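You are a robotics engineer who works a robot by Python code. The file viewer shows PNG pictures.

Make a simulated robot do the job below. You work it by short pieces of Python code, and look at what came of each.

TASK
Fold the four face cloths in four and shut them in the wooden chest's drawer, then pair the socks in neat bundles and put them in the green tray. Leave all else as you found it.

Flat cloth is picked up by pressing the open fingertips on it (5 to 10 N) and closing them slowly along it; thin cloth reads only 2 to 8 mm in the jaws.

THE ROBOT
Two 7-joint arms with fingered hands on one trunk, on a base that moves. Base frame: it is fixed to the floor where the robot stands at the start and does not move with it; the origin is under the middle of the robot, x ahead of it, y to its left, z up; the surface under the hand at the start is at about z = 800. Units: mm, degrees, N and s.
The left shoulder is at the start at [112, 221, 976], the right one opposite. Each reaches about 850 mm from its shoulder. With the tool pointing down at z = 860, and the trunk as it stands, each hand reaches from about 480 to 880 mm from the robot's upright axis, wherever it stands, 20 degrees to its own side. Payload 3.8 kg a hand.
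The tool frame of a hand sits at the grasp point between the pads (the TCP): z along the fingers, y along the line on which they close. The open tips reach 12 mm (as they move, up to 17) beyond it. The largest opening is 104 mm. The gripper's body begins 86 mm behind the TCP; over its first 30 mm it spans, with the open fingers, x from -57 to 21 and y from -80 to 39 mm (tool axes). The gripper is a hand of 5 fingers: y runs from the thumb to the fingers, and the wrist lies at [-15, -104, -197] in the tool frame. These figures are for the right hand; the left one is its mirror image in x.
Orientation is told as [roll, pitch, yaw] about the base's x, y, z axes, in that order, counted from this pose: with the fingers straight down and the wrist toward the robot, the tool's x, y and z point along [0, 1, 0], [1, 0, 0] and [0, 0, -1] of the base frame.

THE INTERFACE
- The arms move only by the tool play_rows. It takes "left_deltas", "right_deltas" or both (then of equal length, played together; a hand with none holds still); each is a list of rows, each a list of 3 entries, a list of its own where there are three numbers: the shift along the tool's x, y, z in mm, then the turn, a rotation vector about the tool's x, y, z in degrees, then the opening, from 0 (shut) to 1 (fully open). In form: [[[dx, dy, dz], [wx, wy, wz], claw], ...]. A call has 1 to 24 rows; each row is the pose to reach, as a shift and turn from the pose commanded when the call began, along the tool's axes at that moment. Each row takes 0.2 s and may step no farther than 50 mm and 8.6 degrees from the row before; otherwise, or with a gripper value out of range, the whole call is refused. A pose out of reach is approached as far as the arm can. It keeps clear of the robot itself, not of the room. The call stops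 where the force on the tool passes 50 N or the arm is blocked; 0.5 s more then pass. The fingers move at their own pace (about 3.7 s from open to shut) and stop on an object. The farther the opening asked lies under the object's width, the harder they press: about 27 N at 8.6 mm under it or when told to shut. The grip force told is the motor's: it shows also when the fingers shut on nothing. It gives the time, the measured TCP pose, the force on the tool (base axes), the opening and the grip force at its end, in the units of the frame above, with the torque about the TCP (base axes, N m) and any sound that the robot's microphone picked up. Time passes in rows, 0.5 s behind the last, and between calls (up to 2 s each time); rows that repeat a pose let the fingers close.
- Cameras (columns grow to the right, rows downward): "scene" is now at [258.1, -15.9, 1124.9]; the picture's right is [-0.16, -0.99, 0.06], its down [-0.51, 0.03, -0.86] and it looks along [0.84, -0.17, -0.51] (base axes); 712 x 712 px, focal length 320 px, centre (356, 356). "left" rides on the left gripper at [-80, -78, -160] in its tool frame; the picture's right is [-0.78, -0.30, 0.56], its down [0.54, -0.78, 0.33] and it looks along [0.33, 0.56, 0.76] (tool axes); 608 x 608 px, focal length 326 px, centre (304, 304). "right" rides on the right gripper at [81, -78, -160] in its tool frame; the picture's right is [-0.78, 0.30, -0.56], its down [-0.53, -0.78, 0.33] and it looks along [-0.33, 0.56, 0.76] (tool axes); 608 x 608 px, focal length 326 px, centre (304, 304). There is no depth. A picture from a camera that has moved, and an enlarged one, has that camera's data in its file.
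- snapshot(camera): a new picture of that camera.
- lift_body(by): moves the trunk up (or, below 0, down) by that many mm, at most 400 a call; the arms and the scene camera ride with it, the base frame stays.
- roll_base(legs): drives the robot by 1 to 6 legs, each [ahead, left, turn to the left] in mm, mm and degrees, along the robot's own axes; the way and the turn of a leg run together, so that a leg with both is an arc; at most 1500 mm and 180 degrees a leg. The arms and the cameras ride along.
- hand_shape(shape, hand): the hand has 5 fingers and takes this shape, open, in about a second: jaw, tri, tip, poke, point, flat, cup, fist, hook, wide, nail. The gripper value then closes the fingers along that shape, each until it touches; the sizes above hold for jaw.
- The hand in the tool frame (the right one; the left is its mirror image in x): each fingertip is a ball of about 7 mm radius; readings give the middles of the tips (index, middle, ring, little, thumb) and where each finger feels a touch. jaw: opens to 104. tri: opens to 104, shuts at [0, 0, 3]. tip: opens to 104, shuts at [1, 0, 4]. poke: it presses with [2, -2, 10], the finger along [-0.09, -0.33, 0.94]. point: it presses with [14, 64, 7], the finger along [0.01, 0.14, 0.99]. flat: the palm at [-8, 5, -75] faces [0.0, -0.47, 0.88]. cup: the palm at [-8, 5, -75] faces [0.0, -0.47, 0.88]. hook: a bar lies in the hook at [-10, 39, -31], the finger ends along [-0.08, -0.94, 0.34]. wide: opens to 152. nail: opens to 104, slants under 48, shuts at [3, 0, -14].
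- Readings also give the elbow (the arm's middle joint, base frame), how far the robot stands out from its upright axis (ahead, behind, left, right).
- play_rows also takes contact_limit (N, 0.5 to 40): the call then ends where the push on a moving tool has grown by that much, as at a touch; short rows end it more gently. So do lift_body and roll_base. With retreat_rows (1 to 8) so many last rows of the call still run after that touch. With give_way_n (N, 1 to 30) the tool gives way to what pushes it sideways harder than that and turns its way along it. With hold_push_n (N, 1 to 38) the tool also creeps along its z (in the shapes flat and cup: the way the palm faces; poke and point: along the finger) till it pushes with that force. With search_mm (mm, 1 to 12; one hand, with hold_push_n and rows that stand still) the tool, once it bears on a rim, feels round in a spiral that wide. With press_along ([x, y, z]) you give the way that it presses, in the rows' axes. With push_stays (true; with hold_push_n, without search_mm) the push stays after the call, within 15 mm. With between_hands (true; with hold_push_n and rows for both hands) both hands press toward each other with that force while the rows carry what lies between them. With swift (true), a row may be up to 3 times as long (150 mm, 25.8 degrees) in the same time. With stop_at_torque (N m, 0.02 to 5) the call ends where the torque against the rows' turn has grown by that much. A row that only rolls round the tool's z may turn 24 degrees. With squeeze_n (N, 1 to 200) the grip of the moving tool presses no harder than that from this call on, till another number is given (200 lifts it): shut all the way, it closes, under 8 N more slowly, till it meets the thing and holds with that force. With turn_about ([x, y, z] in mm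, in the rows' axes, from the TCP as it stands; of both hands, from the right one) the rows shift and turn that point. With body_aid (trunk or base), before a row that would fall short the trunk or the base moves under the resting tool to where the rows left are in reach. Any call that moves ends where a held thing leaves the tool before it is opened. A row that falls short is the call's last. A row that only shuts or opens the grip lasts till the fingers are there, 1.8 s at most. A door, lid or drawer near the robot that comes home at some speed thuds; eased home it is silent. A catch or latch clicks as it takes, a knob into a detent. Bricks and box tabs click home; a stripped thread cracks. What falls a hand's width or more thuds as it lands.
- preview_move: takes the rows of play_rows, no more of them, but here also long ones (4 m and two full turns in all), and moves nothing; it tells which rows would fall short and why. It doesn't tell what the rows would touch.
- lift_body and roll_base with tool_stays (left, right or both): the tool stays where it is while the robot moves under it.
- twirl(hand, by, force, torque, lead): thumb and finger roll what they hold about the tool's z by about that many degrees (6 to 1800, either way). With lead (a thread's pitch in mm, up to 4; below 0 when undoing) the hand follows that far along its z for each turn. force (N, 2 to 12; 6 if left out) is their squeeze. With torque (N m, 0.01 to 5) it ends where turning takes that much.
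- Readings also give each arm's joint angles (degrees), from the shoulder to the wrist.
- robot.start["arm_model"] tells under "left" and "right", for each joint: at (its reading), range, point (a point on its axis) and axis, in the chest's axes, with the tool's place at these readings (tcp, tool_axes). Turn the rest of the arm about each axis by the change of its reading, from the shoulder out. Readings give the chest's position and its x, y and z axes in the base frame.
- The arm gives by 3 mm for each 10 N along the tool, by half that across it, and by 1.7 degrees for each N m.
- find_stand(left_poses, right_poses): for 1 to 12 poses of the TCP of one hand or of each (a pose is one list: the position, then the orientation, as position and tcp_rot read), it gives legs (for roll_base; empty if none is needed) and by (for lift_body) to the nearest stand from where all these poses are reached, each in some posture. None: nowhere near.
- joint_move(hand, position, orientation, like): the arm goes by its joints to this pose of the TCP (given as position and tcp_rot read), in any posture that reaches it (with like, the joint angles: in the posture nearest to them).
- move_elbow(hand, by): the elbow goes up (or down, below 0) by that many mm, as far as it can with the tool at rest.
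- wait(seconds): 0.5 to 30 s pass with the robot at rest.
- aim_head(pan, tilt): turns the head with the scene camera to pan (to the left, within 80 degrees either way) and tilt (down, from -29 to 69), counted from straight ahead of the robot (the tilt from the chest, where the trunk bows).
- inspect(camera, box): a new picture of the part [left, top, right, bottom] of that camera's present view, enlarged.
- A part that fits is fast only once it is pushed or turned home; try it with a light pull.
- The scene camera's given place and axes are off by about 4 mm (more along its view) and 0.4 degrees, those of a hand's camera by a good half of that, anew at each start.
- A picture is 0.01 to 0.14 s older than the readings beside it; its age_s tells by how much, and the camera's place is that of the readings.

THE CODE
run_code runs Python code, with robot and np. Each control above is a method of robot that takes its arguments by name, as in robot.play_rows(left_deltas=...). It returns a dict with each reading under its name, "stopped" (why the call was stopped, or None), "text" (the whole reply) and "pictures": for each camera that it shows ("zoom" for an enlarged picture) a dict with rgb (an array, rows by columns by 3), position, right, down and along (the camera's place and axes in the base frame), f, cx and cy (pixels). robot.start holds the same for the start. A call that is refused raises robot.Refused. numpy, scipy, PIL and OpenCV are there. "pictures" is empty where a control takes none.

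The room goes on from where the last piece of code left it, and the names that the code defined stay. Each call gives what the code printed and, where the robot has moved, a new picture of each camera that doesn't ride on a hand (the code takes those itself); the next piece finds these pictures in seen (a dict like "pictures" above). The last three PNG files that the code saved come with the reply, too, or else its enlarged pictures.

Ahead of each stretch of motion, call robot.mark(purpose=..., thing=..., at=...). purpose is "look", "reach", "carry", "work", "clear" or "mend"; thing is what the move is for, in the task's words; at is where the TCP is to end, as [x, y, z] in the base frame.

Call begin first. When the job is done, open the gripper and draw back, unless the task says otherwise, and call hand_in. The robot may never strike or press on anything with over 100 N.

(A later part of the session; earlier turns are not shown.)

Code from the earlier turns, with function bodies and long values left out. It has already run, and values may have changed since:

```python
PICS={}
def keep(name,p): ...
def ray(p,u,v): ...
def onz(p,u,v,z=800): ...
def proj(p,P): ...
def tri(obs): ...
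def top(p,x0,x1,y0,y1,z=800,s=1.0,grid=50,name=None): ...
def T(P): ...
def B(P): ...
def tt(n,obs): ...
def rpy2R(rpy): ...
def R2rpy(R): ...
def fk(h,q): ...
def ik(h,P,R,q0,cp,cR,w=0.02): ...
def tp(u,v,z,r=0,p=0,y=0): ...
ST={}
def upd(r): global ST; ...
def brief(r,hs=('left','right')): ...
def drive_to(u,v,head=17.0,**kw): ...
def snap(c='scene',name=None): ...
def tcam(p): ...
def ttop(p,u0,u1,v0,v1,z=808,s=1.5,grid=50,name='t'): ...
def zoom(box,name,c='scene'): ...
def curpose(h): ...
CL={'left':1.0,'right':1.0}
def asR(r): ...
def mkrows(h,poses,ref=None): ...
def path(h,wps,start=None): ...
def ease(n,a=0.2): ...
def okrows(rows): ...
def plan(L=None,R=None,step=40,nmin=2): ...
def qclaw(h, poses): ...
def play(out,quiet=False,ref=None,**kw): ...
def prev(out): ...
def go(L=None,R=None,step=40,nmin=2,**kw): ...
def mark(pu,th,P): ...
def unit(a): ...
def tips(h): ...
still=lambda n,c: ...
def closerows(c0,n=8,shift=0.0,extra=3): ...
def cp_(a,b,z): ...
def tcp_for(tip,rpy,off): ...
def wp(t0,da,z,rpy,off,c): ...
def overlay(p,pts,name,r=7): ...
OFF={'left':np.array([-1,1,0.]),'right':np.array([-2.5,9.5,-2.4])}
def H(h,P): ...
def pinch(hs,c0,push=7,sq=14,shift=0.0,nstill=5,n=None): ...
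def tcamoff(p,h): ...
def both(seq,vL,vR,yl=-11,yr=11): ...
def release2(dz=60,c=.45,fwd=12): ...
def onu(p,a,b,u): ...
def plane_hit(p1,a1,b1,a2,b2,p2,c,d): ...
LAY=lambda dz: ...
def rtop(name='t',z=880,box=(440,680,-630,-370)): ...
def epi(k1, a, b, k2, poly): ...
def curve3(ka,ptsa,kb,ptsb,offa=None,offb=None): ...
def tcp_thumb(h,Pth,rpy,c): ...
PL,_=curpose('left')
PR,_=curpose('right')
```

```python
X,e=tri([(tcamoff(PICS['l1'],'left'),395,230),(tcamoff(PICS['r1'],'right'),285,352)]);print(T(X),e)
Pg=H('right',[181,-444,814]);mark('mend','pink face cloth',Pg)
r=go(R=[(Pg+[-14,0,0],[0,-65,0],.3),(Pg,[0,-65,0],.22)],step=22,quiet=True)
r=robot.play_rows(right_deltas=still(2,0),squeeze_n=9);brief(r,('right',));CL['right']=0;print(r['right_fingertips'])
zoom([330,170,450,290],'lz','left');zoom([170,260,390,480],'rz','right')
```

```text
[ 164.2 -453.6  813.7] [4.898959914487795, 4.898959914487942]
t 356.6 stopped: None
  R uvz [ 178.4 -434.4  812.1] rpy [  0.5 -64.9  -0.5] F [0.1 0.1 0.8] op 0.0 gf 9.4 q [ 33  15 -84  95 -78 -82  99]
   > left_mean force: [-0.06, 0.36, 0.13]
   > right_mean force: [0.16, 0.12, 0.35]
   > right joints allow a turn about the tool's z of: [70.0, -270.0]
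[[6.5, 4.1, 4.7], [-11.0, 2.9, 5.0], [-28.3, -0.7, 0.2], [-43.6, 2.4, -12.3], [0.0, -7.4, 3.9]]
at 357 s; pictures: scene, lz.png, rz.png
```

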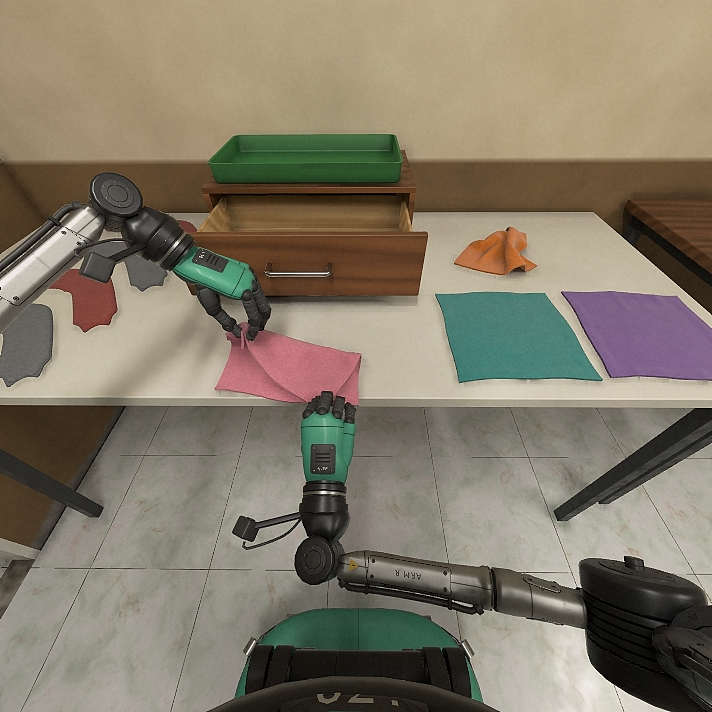

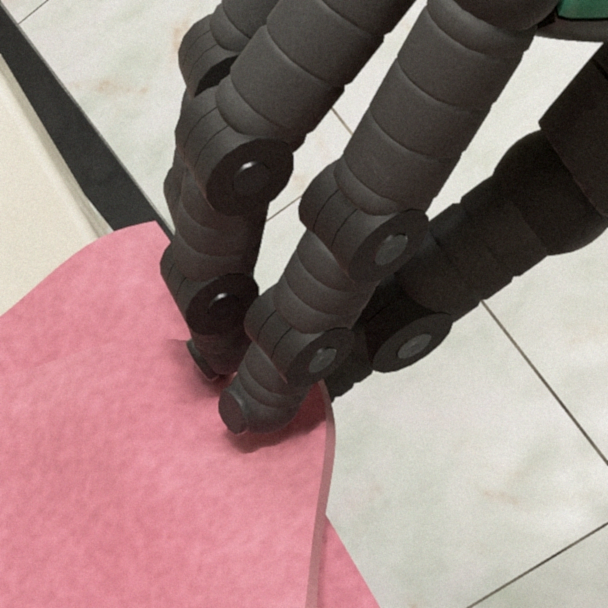

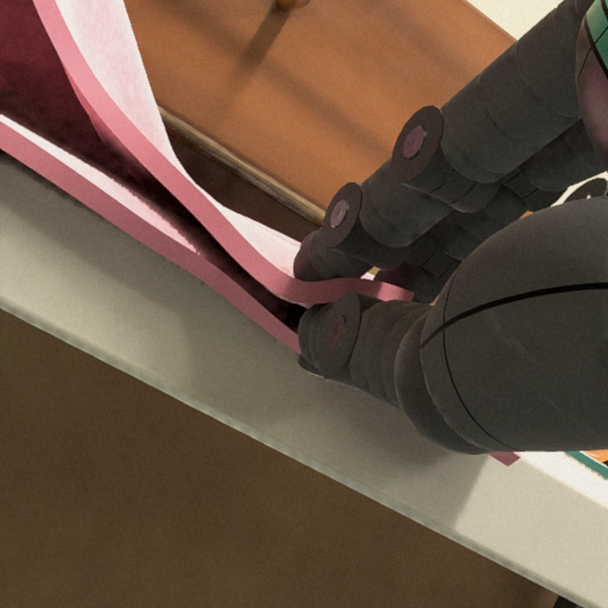

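```python
Lw=[(270,-306,920),(318,-296,922),(330,-294,885),(310,-294,856),(265,-293,842),(245,-292,836)]
Rw=[(203,-470,872,-60),(282,-487,918,-52),(304,-489,885,-50),(286,-489,856,-50),(241,-489,840,-50),(222,-489,832,-50)]
mark('mend','pink face cloth',H('left',Lw[-1]))
pln=plan(L=[(H('left',P),[0,-2,-90],0) for P in Lw],R=[(H('right',P[:3]),[0,P[3],0],0) for P in Rw],step=22)
r=prev(pln)
if 'every row' in r['text']: r=play(pln,squeeze_n=8)
print(ST['left_fingertips'],ST['right_fingertips'])
snap('right','r1');snap('left','l1');z=zoom([180,280,420,440],'z1')
```

```text
preview: every row is in reach
left fingertips at the last pose, as now bent (base frame): [[316.0, -220.0, 834.0], [332.0, -215.0, 833.0], [346.0, -206.0, 836.0], [362.0, -202.0, 849.0], [315.0, -201.0, 835.0]]
right fingertips at the last pose, as now bent (base frame): [[354.0, -386.0, 830.0], [358.0, -403.0, 829.0], [357.0, -421.0, 829.0], [355.0, -438.0, 840.0], [348.0, -395.0, 821.0]]
t 360.2 stopped: None
  L uvz [ 244.2 -292.3  836.7] rpy [  0.2  -1.9 -90.1] F [ 0.1 -1.8  0.2] op 9.3 gf 8.2 q [ 58  48 -46  83  98 -81 -68]
  R uvz [ 219.2 -479.1  830.1] rpy [ -0.1 -50.4   0.1] F [0.3 2.4 0.1] op 0.0 gf 8.0 q [ 34  23 -74 109 -56 -75  86]
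   > left joints allow a turn about the tool's z of: [110.0, -210.0]
   > right joints allow a turn about the tool's z of: [80.0, -320.0]
[[-5.7, 11.5, 4.6], [11.2, 12.2, 3.7], [27.4, 7.2, 0.1], [43.1, 8.8, -11.7], [-0.5, -5.8, 0.9]] [[6.5, 4.1, 4.7], [-11.9, 2.9, 5.4], [-28.3, -0.7, 0.2], [-43.6, 2.4, -12.3], [0.0, -7.4, 3.9]]
at 360 s; pictures: scene, r1.png, l1.png, z1.png
```

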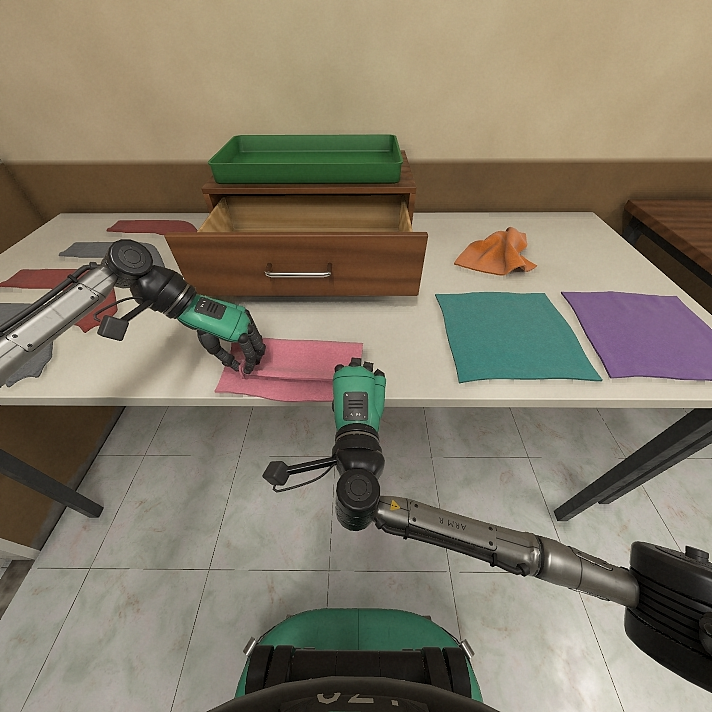

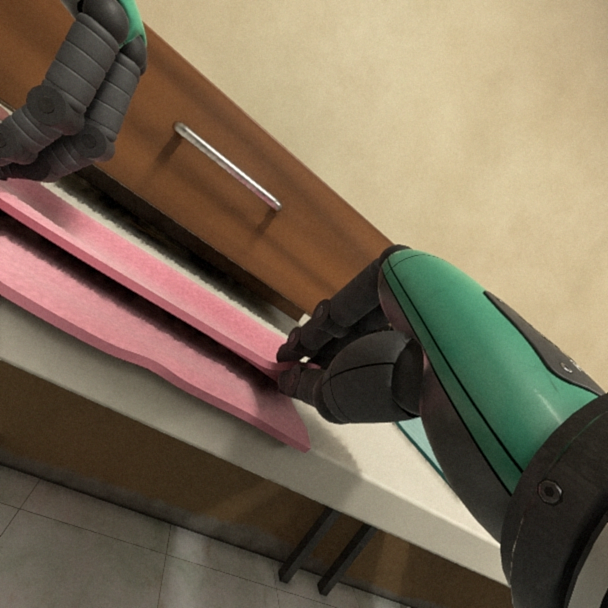

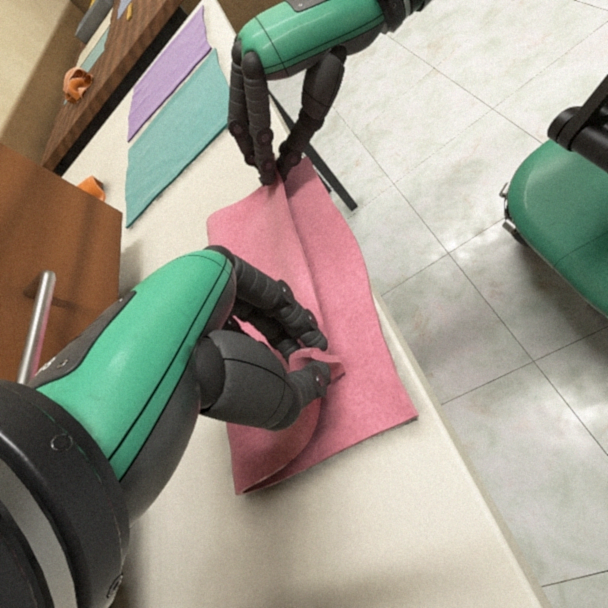

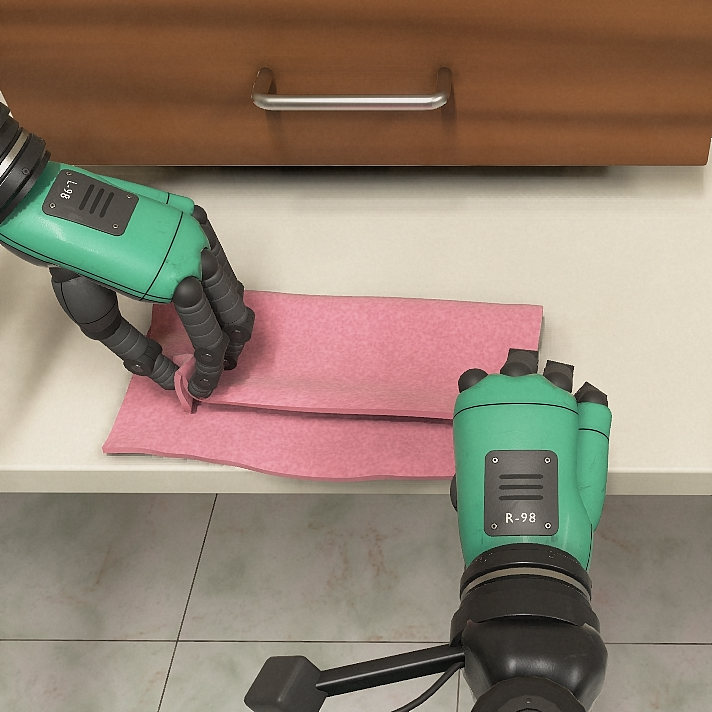

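```python
z=PICS['z1'];l=tcamoff(PICS['l1'],'left');rr=tcamoff(PICS['r1'],'right')
print('lower edge scene',[T(onz(z,a,b,807)).round()[:2] for a,b in[(104,449),(180,456),(270,471),(320,477),(440,474)]])
print('fold scene',[T(onz(z,a,b,816)).round()[:2] for a,b in[(245,290),(330,296),(440,301),(542,305)]])
print('left cam NL, FL, NR, FR',T(onz(l,417,417,807)).round(),T(onz(l,236,494,812)).round(),T(onz(l,306,158,807)).round(),T(onz(l,208,216,815)).round())
print('right cam NR',T(onz(rr,310,442,807)).round())
print('top edge',[T(onz(z,a,b,832)).round()[:2] for a,b in[(200,402),(300,409),(450,418)]])
ttop(l,130,390,-600,-220,z=809,s=2.5,grid=20,name='t1')
```

```text
lower edge scene [array([ 211., -248.]), array([ 206., -295.]), array([ 196., -350.]), array([ 191., -380.]), array([ 193., -449.])]
fold scene [array([ 338., -309.]), array([ 333., -368.]), array([ 328., -442.]), array([ 324., -511.])]
left cam NL, FL, NR, FR [ 208. -249.  807.] [ 340. -253.  812.] [ 192. -503.  807.] [ 319. -535.  815.]
right cam NR [ 194. -508.  807.]
top edge [array([ 227., -308.]), array([ 222., -368.]), array([ 215., -456.])]
at 360 s; pictures: t1.png
```

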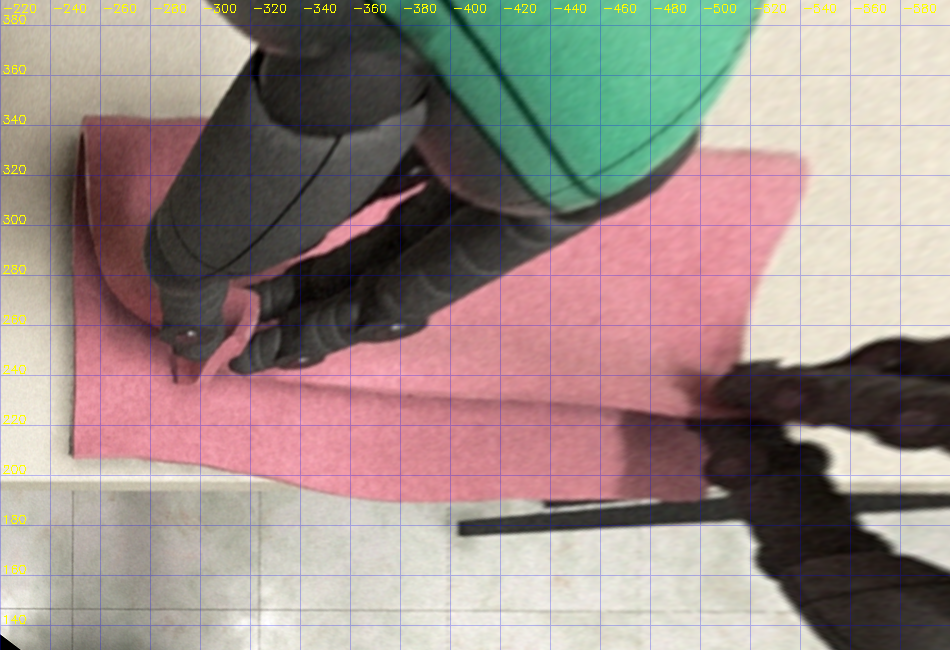

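```python
PL,RL=curpose('left');PR,RR=curpose('right')
mark('clear','pink face cloth',PL+[-8,20,70])
out={'left':[],'right':[]}
for d,c in [([-3,-1,-3],0),([-5,-2,-6],0),([-5,0,-6],.14),([-5,4,-6],.22),([-5,9,-6],.30),([-5,13,-5],.38),([-5,16,-2],.44),([-5,17,6],.44),([-6,18,22],.44),([-7,19,45],.44),([-8,20,65],.44),([-8,20,70],.44)]:
    out['left'].append((PL+d,RL,c))
for d,c in [([-3,1,-1],0),([-5,1,-2],0),([-5,1,-2],.12),([-6,1,-1],.17),([-10,1,0],.22),([-18,1,0],.25),([-30,1,1],.25),([-44,0,6],.28),([-55,-3,20],.33),([-62,-10,42],.38),([-66,-18,62],.42),([-67,-20,68],.42)]:
    out['right'].append((PR+d,RR,c))
r=play(out)
snap('right','r1');snap('left','l1');z=zoom([180,280,420,440],'z1')
ttop(z,130,390,-600,-220,z=812,s=2.5,grid=20,name='t1')
```

```text
t 363.1 stopped: None
  L uvz [ 236.4 -271.   906.7] rpy [  0.2  -1.8 -90.2] F [0.  0.4 0.1] op 42.8 gf 0.0 q [ 62  51 -42  87 102 -88 -64]
  R uvz [ 153.3 -498.9  897.9] rpy [ -0.3 -50.2   0.2] F [0.4 0.2 0. ] op 43.7 gf 0.0 q [ 31  28 -74 129 -56 -84  74]
   > left joints allow a turn about the tool's z of: [110.0, -220.0]
   > right joints allow a turn about the tool's z of: [90.0, -330.0]
at 363 s; pictures: scene, l1.png, z1.png, t1.png
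```

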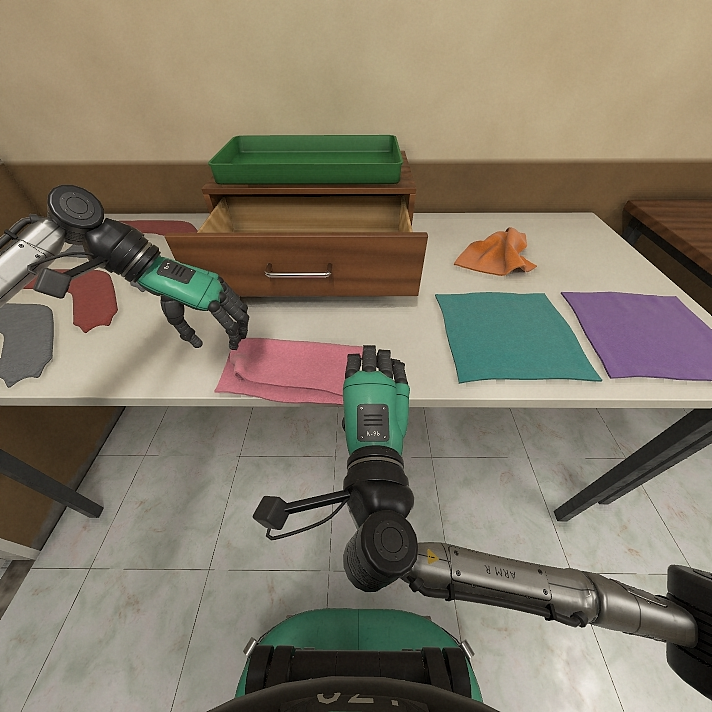

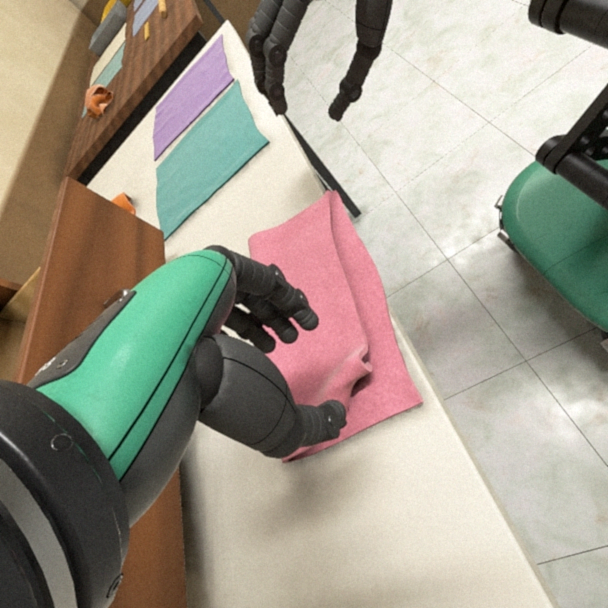

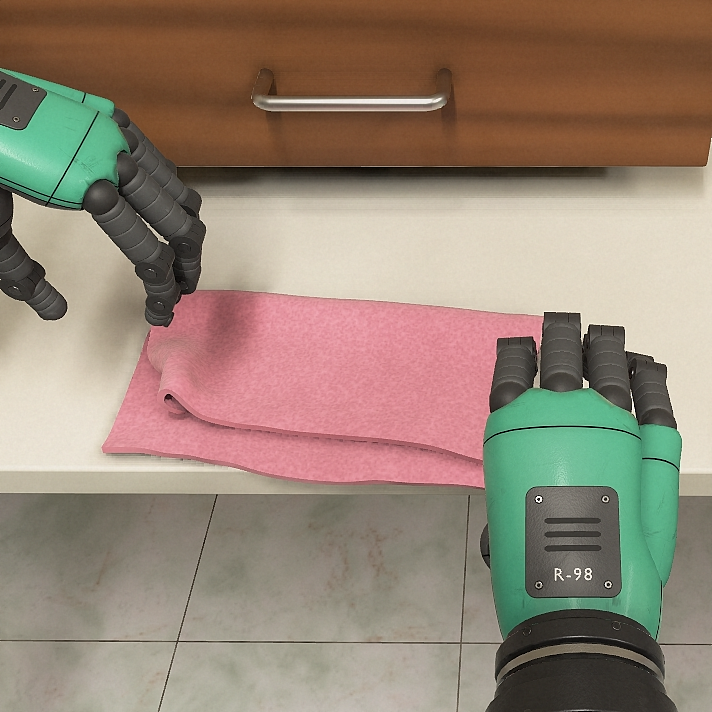

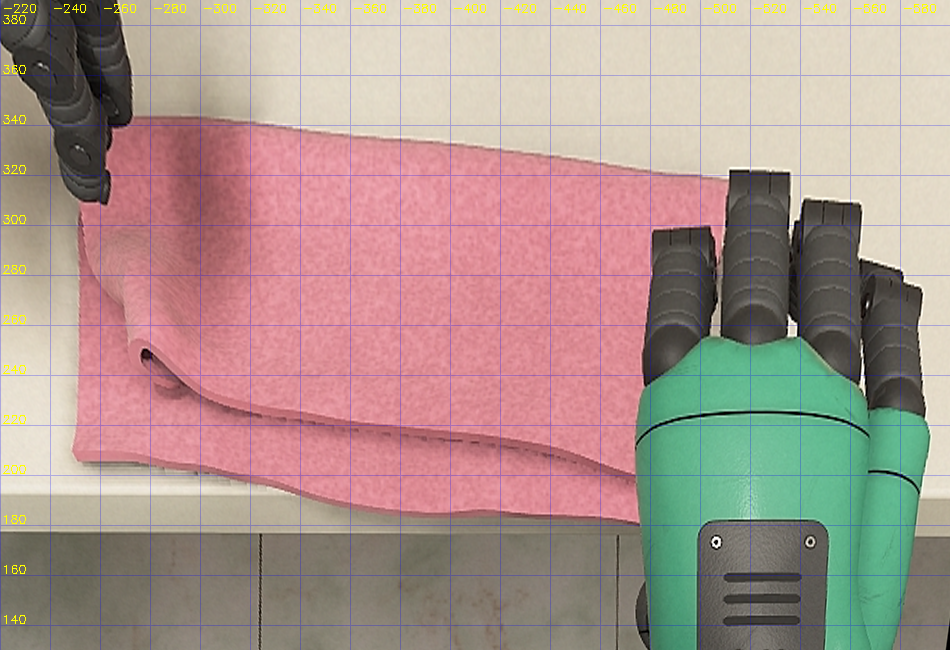

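```python
zoom([290,310,430,450],'lz','left');zoom([205,345,275,415],'z2');snap('right','r1')
```

```text
at 363 s; pictures: lz.png, z2.png, r1.png
```

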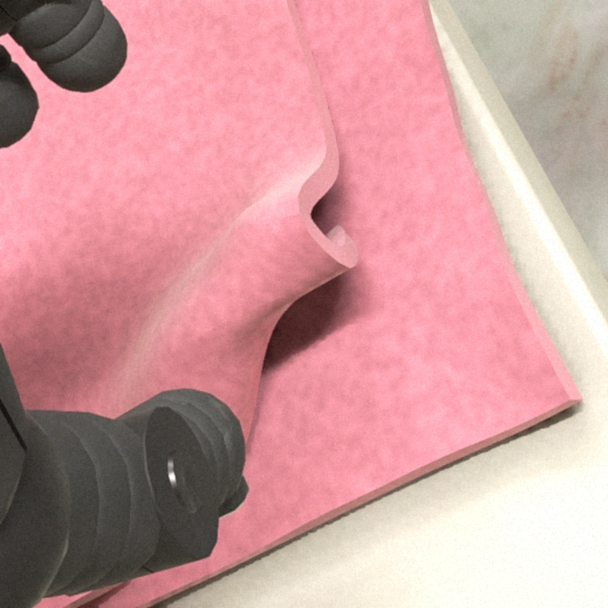

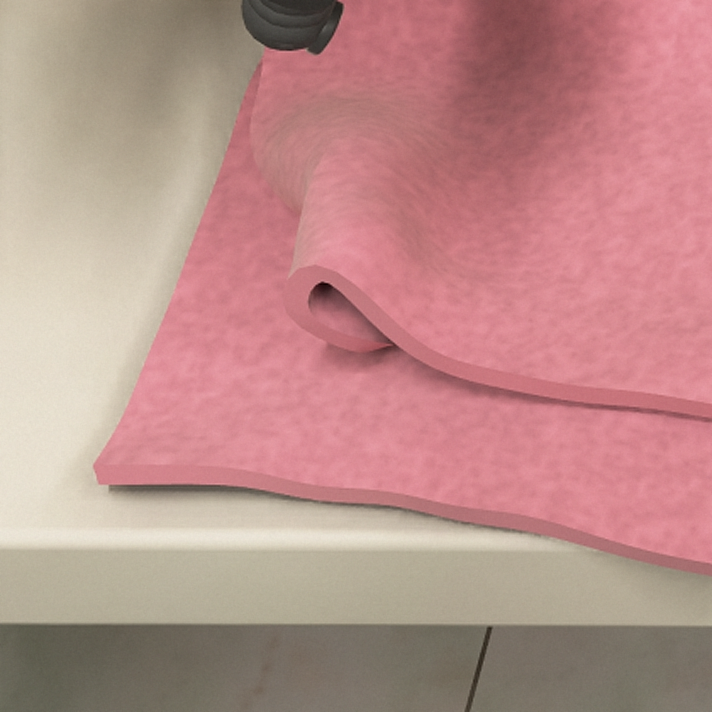

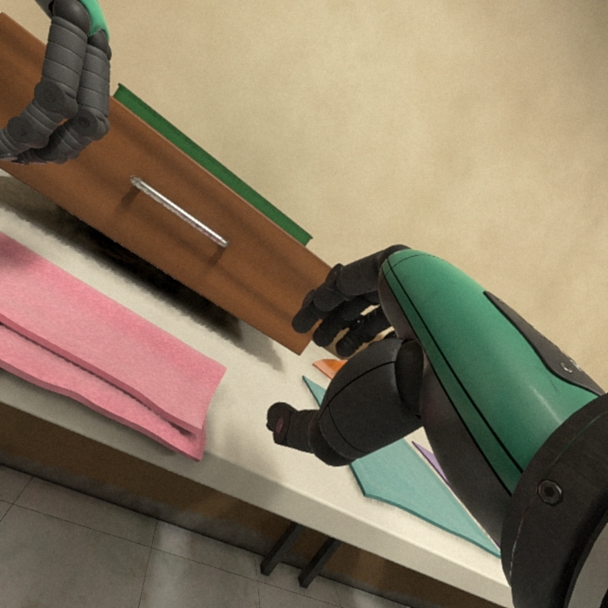

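```python
Pp=H('left',[266,-377,832]);mark('reach','pink face cloth',Pp)
pln=plan(L=[(Pp+[-8,25,45],[0,-2,-94],.58),(Pp+[0,0,12],[0,-2,-95],.58),(Pp,[0,-2,-95],.58)],R=[([165,-580,940],[0,-40,5],.42),([190,-720,985],[0,-15,10],.42)])
r=prev(pln)
if 'every row' in r['text']:
    play(pln)
    r=pinch(['left'],.58,push=8,sq=11)
snap('left','l1');z=zoom([180,280,420,440],'z1')
```

```text
preview: right hand would fall short: row 3, 4, 5, 6, 7 (row 3: joint 4 at its end (1 is at the shoulder); short by 24.0 mm and 3.0 degrees; another posture of the arm reaches the last pose; with body_aid the robot looks for a place from which the rows are in reach)
left fingertips at the last pose, as now bent (base frame): [[364.0, -313.0, 829.0], [380.0, -310.0, 829.0], [397.0, -307.0, 833.0], [412.0, -304.0, 845.0], [357.0, -252.0, 828.0]]
right fingertips at the last pose, as now bent (base frame): [[415.0, -615.0, 989.0], [422.0, -630.0, 989.0], [429.0, -646.0, 993.0], [435.0, -659.0, 1005.0], [367.0, -646.0, 975.0]]
at 363 s; pictures: scene, l1.png, z1.png
```

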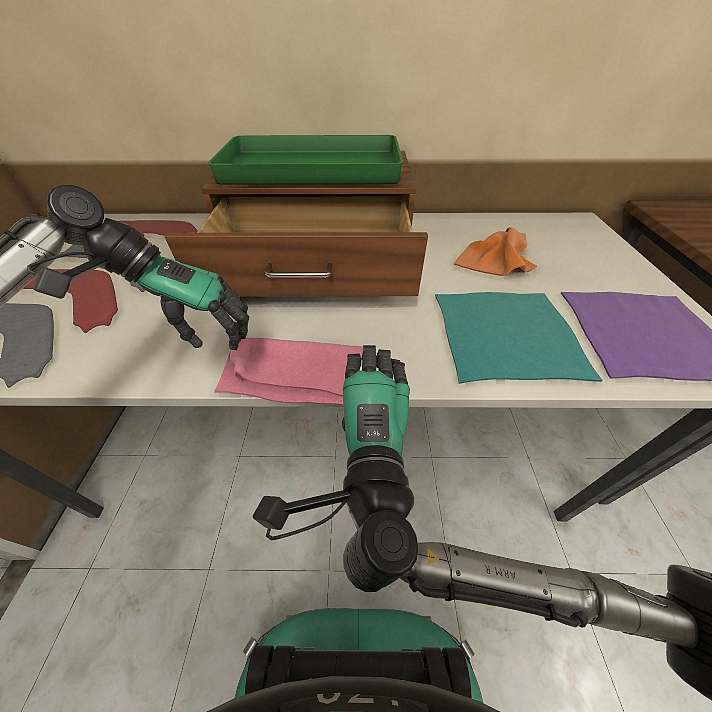

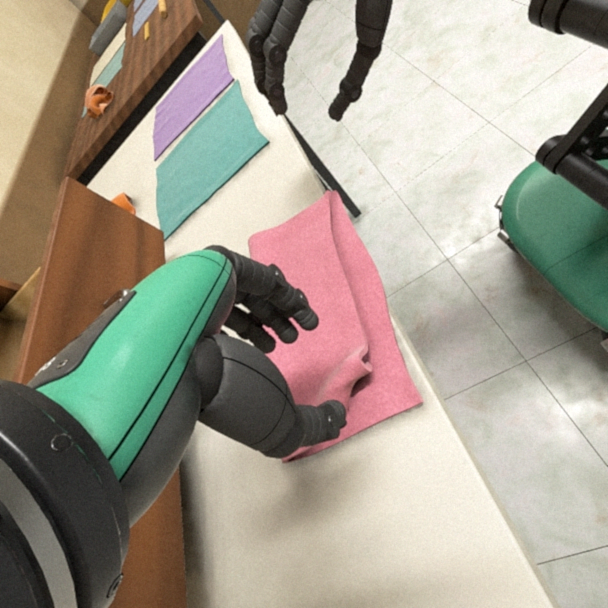

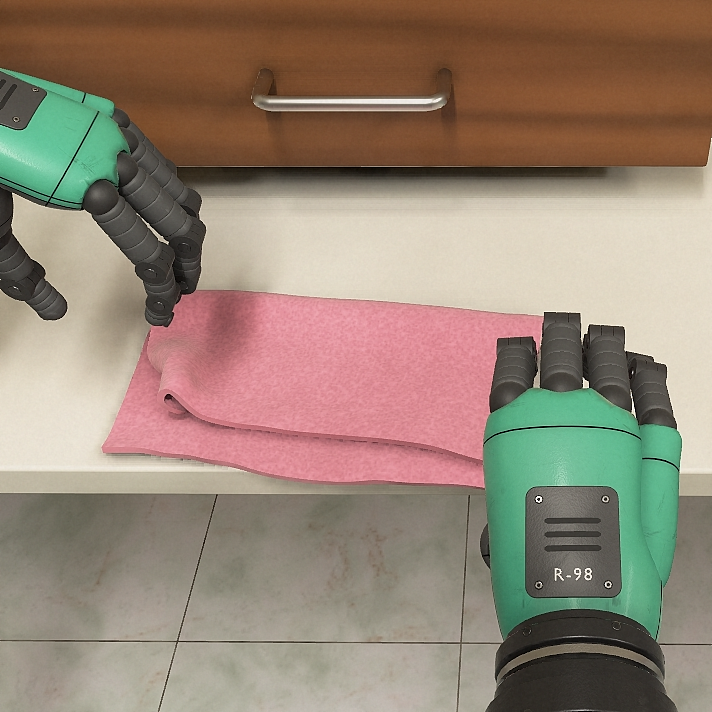

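```python
pln=plan(L=[(Pp+[-8,25,45],[0,-2,-94],.58),(Pp+[0,0,12],[0,-2,-95],.58),(Pp,[0,-2,-95],.58)],R=[([200,-590,925],[0,-35,5],.42),([250,-730,930],[0,-15,10],.42)])
r=prev(pln)
if 'every row' in r['text']:
    play(pln)
    r=pinch(['left'],.58,push=8,sq=11)
    snap('left','l1');z=zoom([180,280,420,440],'z1')
```

```text
preview: every row is in reach
left fingertips at the last pose, as now bent (base frame): [[364.0, -313.0, 829.0], [380.0, -310.0, 829.0], [397.0, -307.0, 833.0], [412.0, -304.0, 845.0], [357.0, -252.0, 828.0]]
right fingertips at the last pose, as now bent (base frame): [[475.0, -607.0, 934.0], [483.0, -622.0, 934.0], [489.0, -638.0, 938.0], [495.0, -651.0, 950.0], [427.0, -638.0, 920.0]]
t 365.3 stopped: None
  L uvz [ 265.2 -376.5  831.5] rpy [  0.   -2.1 -94.5] F [0.1 0.3 0.2] op 59.5 gf 0.0 q [ 63  35 -51  76  93 -81 -66]
  R uvz [ 249.7 -730.5  930.9] rpy [ -0.1 -15.2  10.1] F [0.2 0.  0.1] op 43.7 gf 0.1 q [ 46  71 -39 126  43 -57  44]
   > left joints allow a turn about the tool's z of: [110.0, -150.0]
   > right joints allow a turn about the tool's z of: [70.0, -210.0]
t 370.5 stopped: None
  L uvz [ 265.2 -377.5  819.1] rpy [  0.2  -2.6 -94.9] F [ 0.1 -0.6  8.3] op 20.1 gf 11.1 q [ 62  34 -51  74  93 -80 -68]
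   > left_mean force: [-0.05, -0.09, 6.26]
   > right_mean force: [0.14, 0.17, 0.16]
   > left joints allow a turn about the tool's z of: [100.0, -220.0]
   left [[-6.1, 16.5, 2.7], [10.7, 18.8, 3.2], [27.1, 13.2, -0.7], [42.1, 15.5, -11.9], [-1.4, -7.9, 0.7]]
at 371 s; pictures: scene, l1.png, z1.png
```

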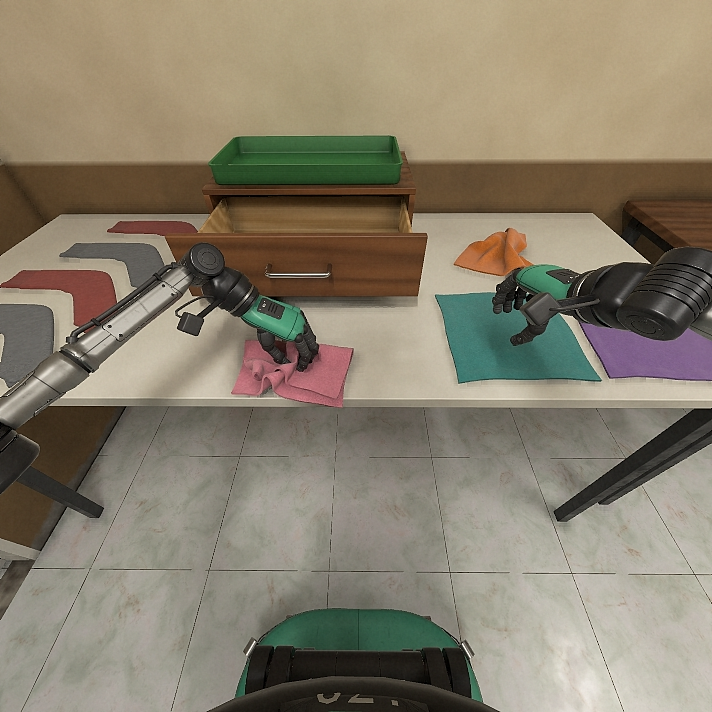

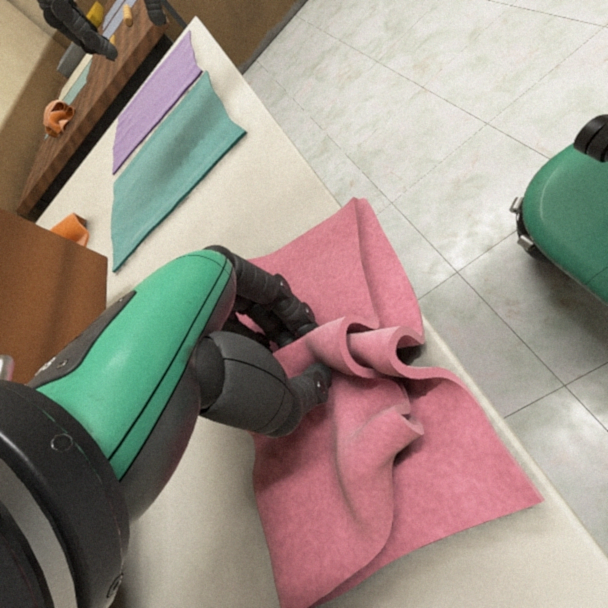

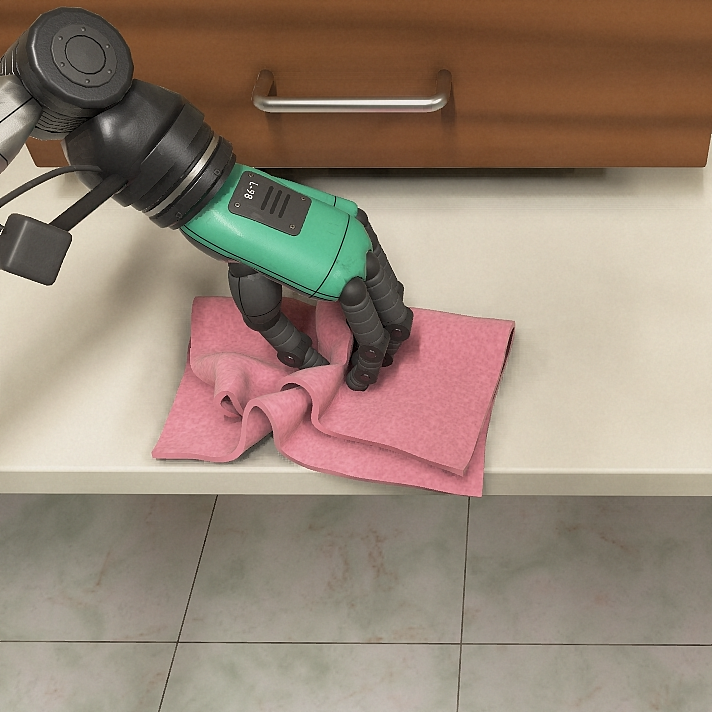

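```python
Pe=H('left',[225,-285,1060]);mark('carry','pink face cloth',Pe)
pln=plan(L=[(H('left',[265,-377,870]),[0,-2,-95],0),(H('left',[262,-368,965]),[0,-2,-80],0),(H('left',[250,-320,1030]),[0,-2,-35],0),(Pe,[0,-2,0],0)],step=32)
r=prev(pln)
if 'every row' in r['text']:
    r=play(pln,squeeze_n=9);print(r['left_fingertips'])
    snap('left','l1');z=zoom([60,180,300,420],'z1');snap('right','r1')
```

```text
preview: every row is in reach
left fingertips at the last pose, as now bent (base frame): [[316.0, -208.0, 1054.0], [311.0, -191.0, 1054.0], [303.0, -177.0, 1057.0], [300.0, -163.0, 1069.0], [291.0, -210.0, 1055.0]]
t 375.2 stopped: None
  L uvz [ 225.2 -285.4 1056.8] rpy [ 0.6 -1.7 -0.1] F [ 0.1  0.5 -0.2] op 10.2 gf 8.8 q [ 78  58 -45 120  61 -96  49]
   > left joints allow a turn about the tool's z of: [200.0, -140.0]
[[-6.6, 12.8, 2.7], [10.8, 13.0, 2.7], [26.9, 7.4, 0.9], [41.7, 10.0, -12.1], [3.1, -8.3, 2.0]]
at 376 s; pictures: scene, l1.png, z1.png, r1.png
```

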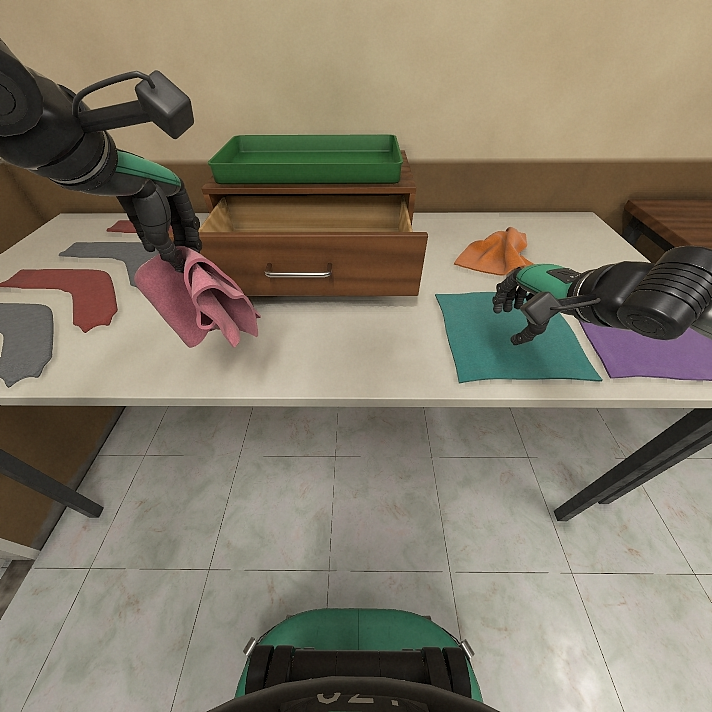

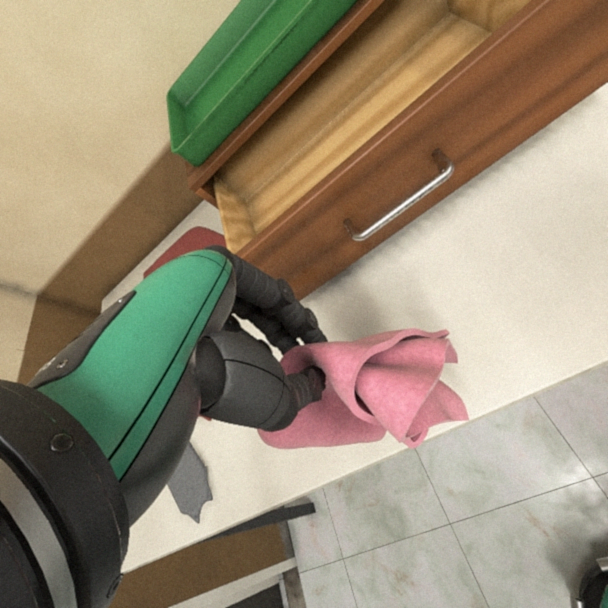

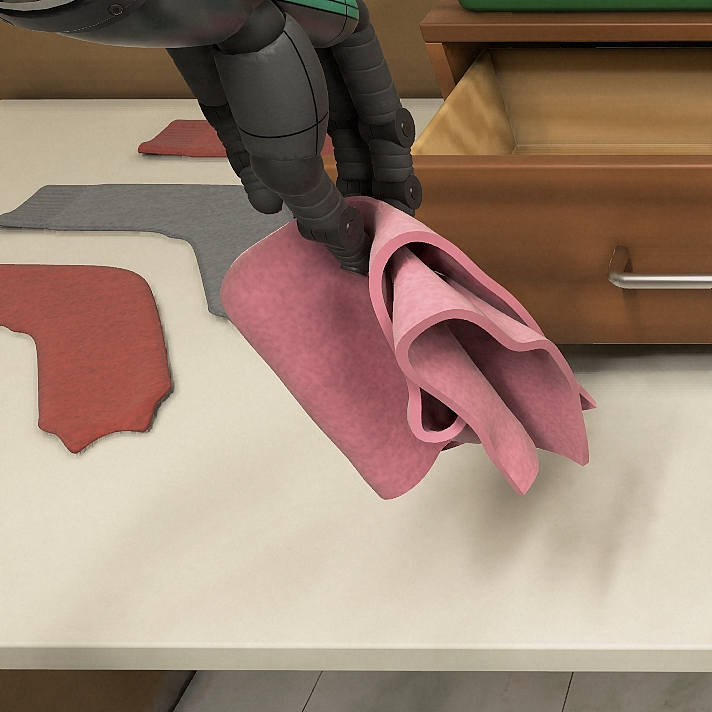

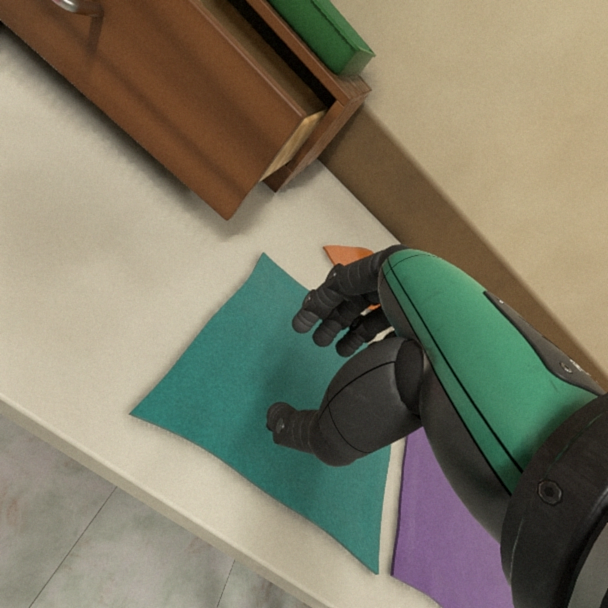

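```python
zoom([340,310,480,450],'lz','left');zoom([170,270,270,370],'z2');snap('scene','s1')
```

```text
at 376 s; pictures: lz.png, z2.png, s1.png
```

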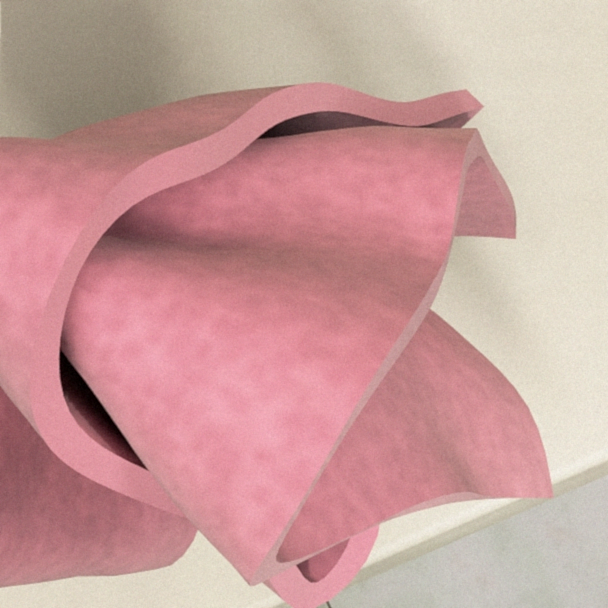

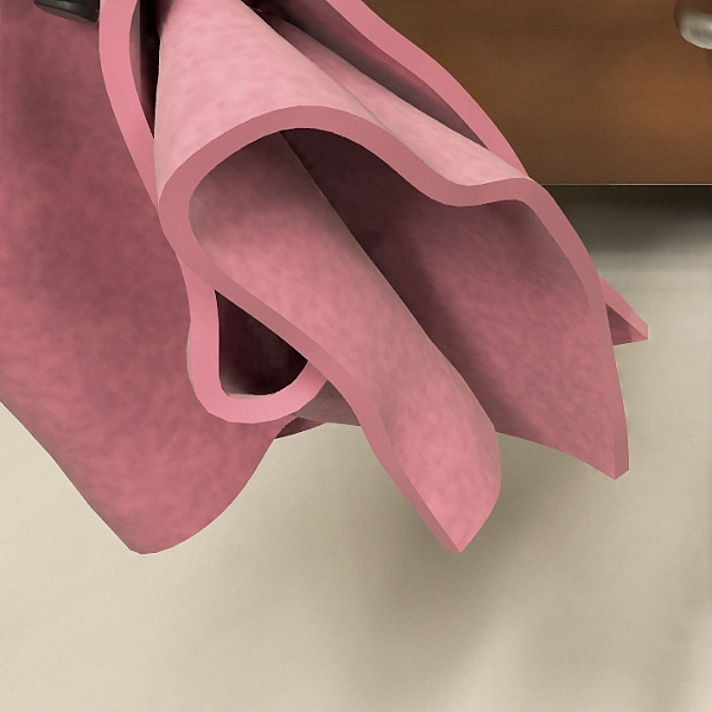

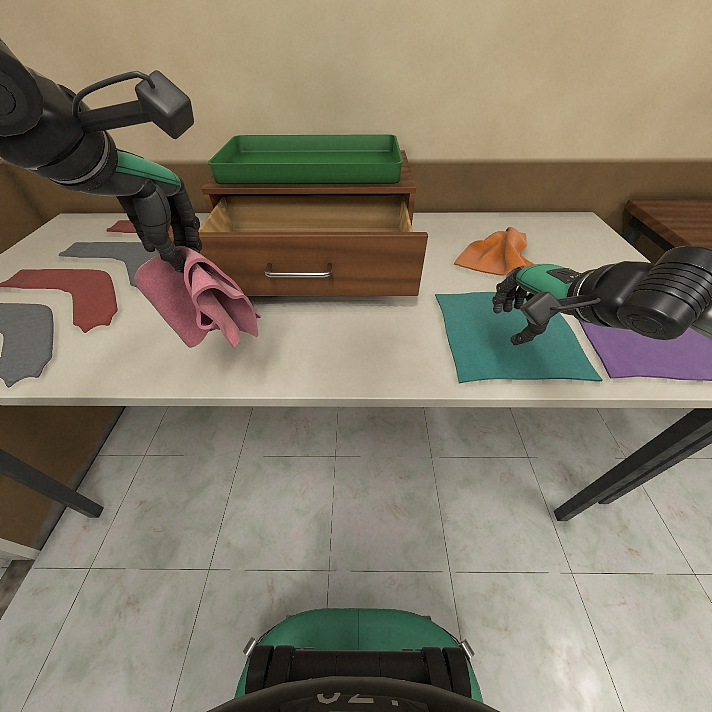

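```python
PICS['lzo']=tcamoff(PICS['lz'],'left')
for n,a,b in [('inner near corner',(458,548),(551,495)),('inner far corner',(620,472),(515,237)),('outer far corner',(646,333),(478,100)),('inner apex',(172,200),(258,578))]:
    tt(n,[('z2',*a),('lzo',*b)])
curve3('z2',[(200,290),(205,370),(225,412),(262,412),(300,392),(318,372)],'lzo',[(60,330),(55,420),(100,475),(180,515),(275,580),(305,600),(335,590),(360,555),(368,528)])
print('inner edge');curve3('z2',[(180,240),(250,305),(330,370),(385,455),(425,510)],'lzo',[(258,578),(300,555),(380,522),(470,497),(551,495)])
print(tips('left'))
```

```text
inner near corner [ 177.6 -333.4  953.8] [1.2 1.2]
inner far corner [ 221.9 -349.   931.4] [0.4 0.4]
outer far corner [ 238.2 -357.3  956.1] [1.1 1.1]
inner apex [ 170.7 -312.5 1040.2] [0.4 0.4]
(200, 290) [ 172.3 -308.9 1020.5] 0.0
(205, 370) [ 180.  -298.3  996. ] 0.0
(225, 412) [ 246.8 -255.1  925.8] 0.0
(262, 412) [ 174.2 -308.7  991.3] 0.0
(300, 392) [ 177.9 -314.8  992.7] 0.0
(318, 372) [ 178.3 -317.7  996.9] 1.4
inner edge
(180, 240) [ 172.3 -309.6 1031. ] 0.2
(250, 305) [ 175.2 -314.4 1014.8] 0.0
(330, 370) [ 177.  -322.3  998.7] 0.0
(385, 455) [ 179.6 -324.3  975.8] 0.0
(425, 510) [ 180.5 -327.1  960.7] 0.0
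[[ 238.1 -292.  1054.4]
 [ 238.3 -274.6 1054.6]
 [ 232.7 -258.5 1056.4]
 [ 234.9 -243.9 1069.6]
 [ 217.  -282.3 1054.6]]
at 376 s; pictures: none, as the robot has not moved
```

```python
print([ (k,T(ST[k])) for k in ST if 'elbow' in k])
mark('carry','pink face cloth',[385,-285,1057])
r=drive_to(-125,-502);brief(r)
print([ (k,T(ST[k])) for k in ST if 'elbow' in k])
W=[(H('left',[u,-283,z]),[0,-2,0],0) for u,z in [(410,1070)]+LAY(0)]
r=prev(plan(L=W,step=25))
```

```text
[('left_elbow', array([ -55.4,  -41.5, 1089.1])), ('right_elbow', array([-142.3, -988.6, 1054.1]))]
base uv [-117.5 -497.6] 16.8
t 378.5 stopped: None
  L uvz [ 386.5 -287.3 1055.7] rpy [ 0.6 -1.5 -0.3] F [ 0.1  0.5 -0.1] op 10.2 gf 8.6 q [ 78  58 -45 120  61 -96  49]
  R uvz [ 409.9 -732.7  929.5] rpy [ -0.1 -15.1   9.9] F [0.4 0.1 0. ] op 43.7 gf 0.1 q [ 46  71 -39 126  43 -57  44]
[('left_elbow', array([ 106.3,  -43. , 1089. ])), ('right_elbow', array([  16.3, -990.1, 1053.9]))]
preview: every row is in reach
left fingertips at the last pose, as now bent (base frame): [[668.0, -98.0, 896.0], [664.0, -81.0, 896.0], [654.0, -67.0, 898.0], [651.0, -52.0, 911.0], [646.0, -94.0, 897.0]]
at 379 s; pictures: scene
```

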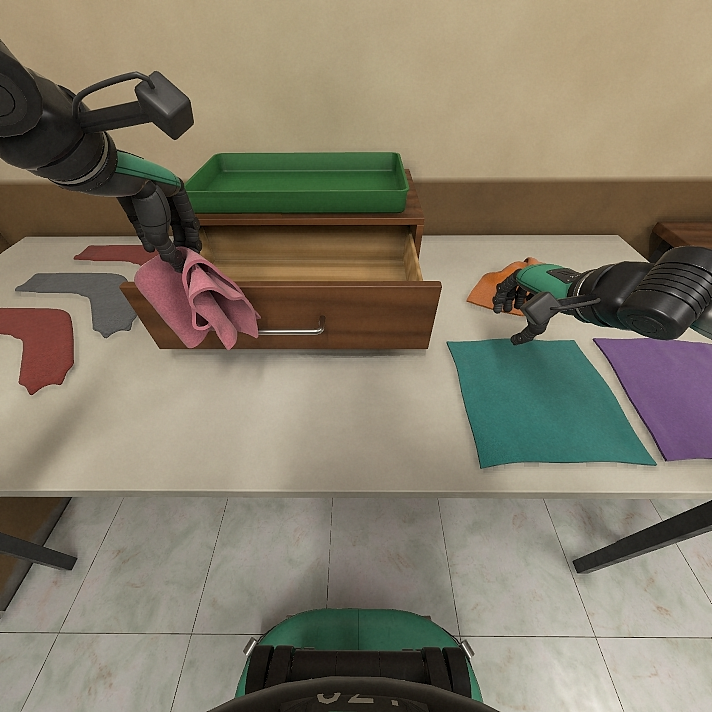

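```python
W=[(H('left',[u,-283,z]),[0,-2,0],0) for u,z in [(412,1066)]+LAY(0)[:3]]
mark('carry','pink face cloth',H('left',[600,-283,898]))
r=go(L=W,step=22,contact_limit=None) if False else go(L=W,step=22)
snap('left','l1');zoom([300,230,560,490],'lz','left');z=zoom([130,170,330,370],'z1')
```

```text
t 381.9 stopped: None
  L uvz [ 528.5 -282.4  938.2] rpy [ 0.  -2.   0.1] F [0.2 0.4 0.2] op 10.2 gf 8.6 q [ 74  43 -54  90  47 -75  37]
   > left joints allow a turn about the tool's z of: [90.0, -110.0]
at 382 s; pictures: scene, l1.png, lz.png, z1.png
```

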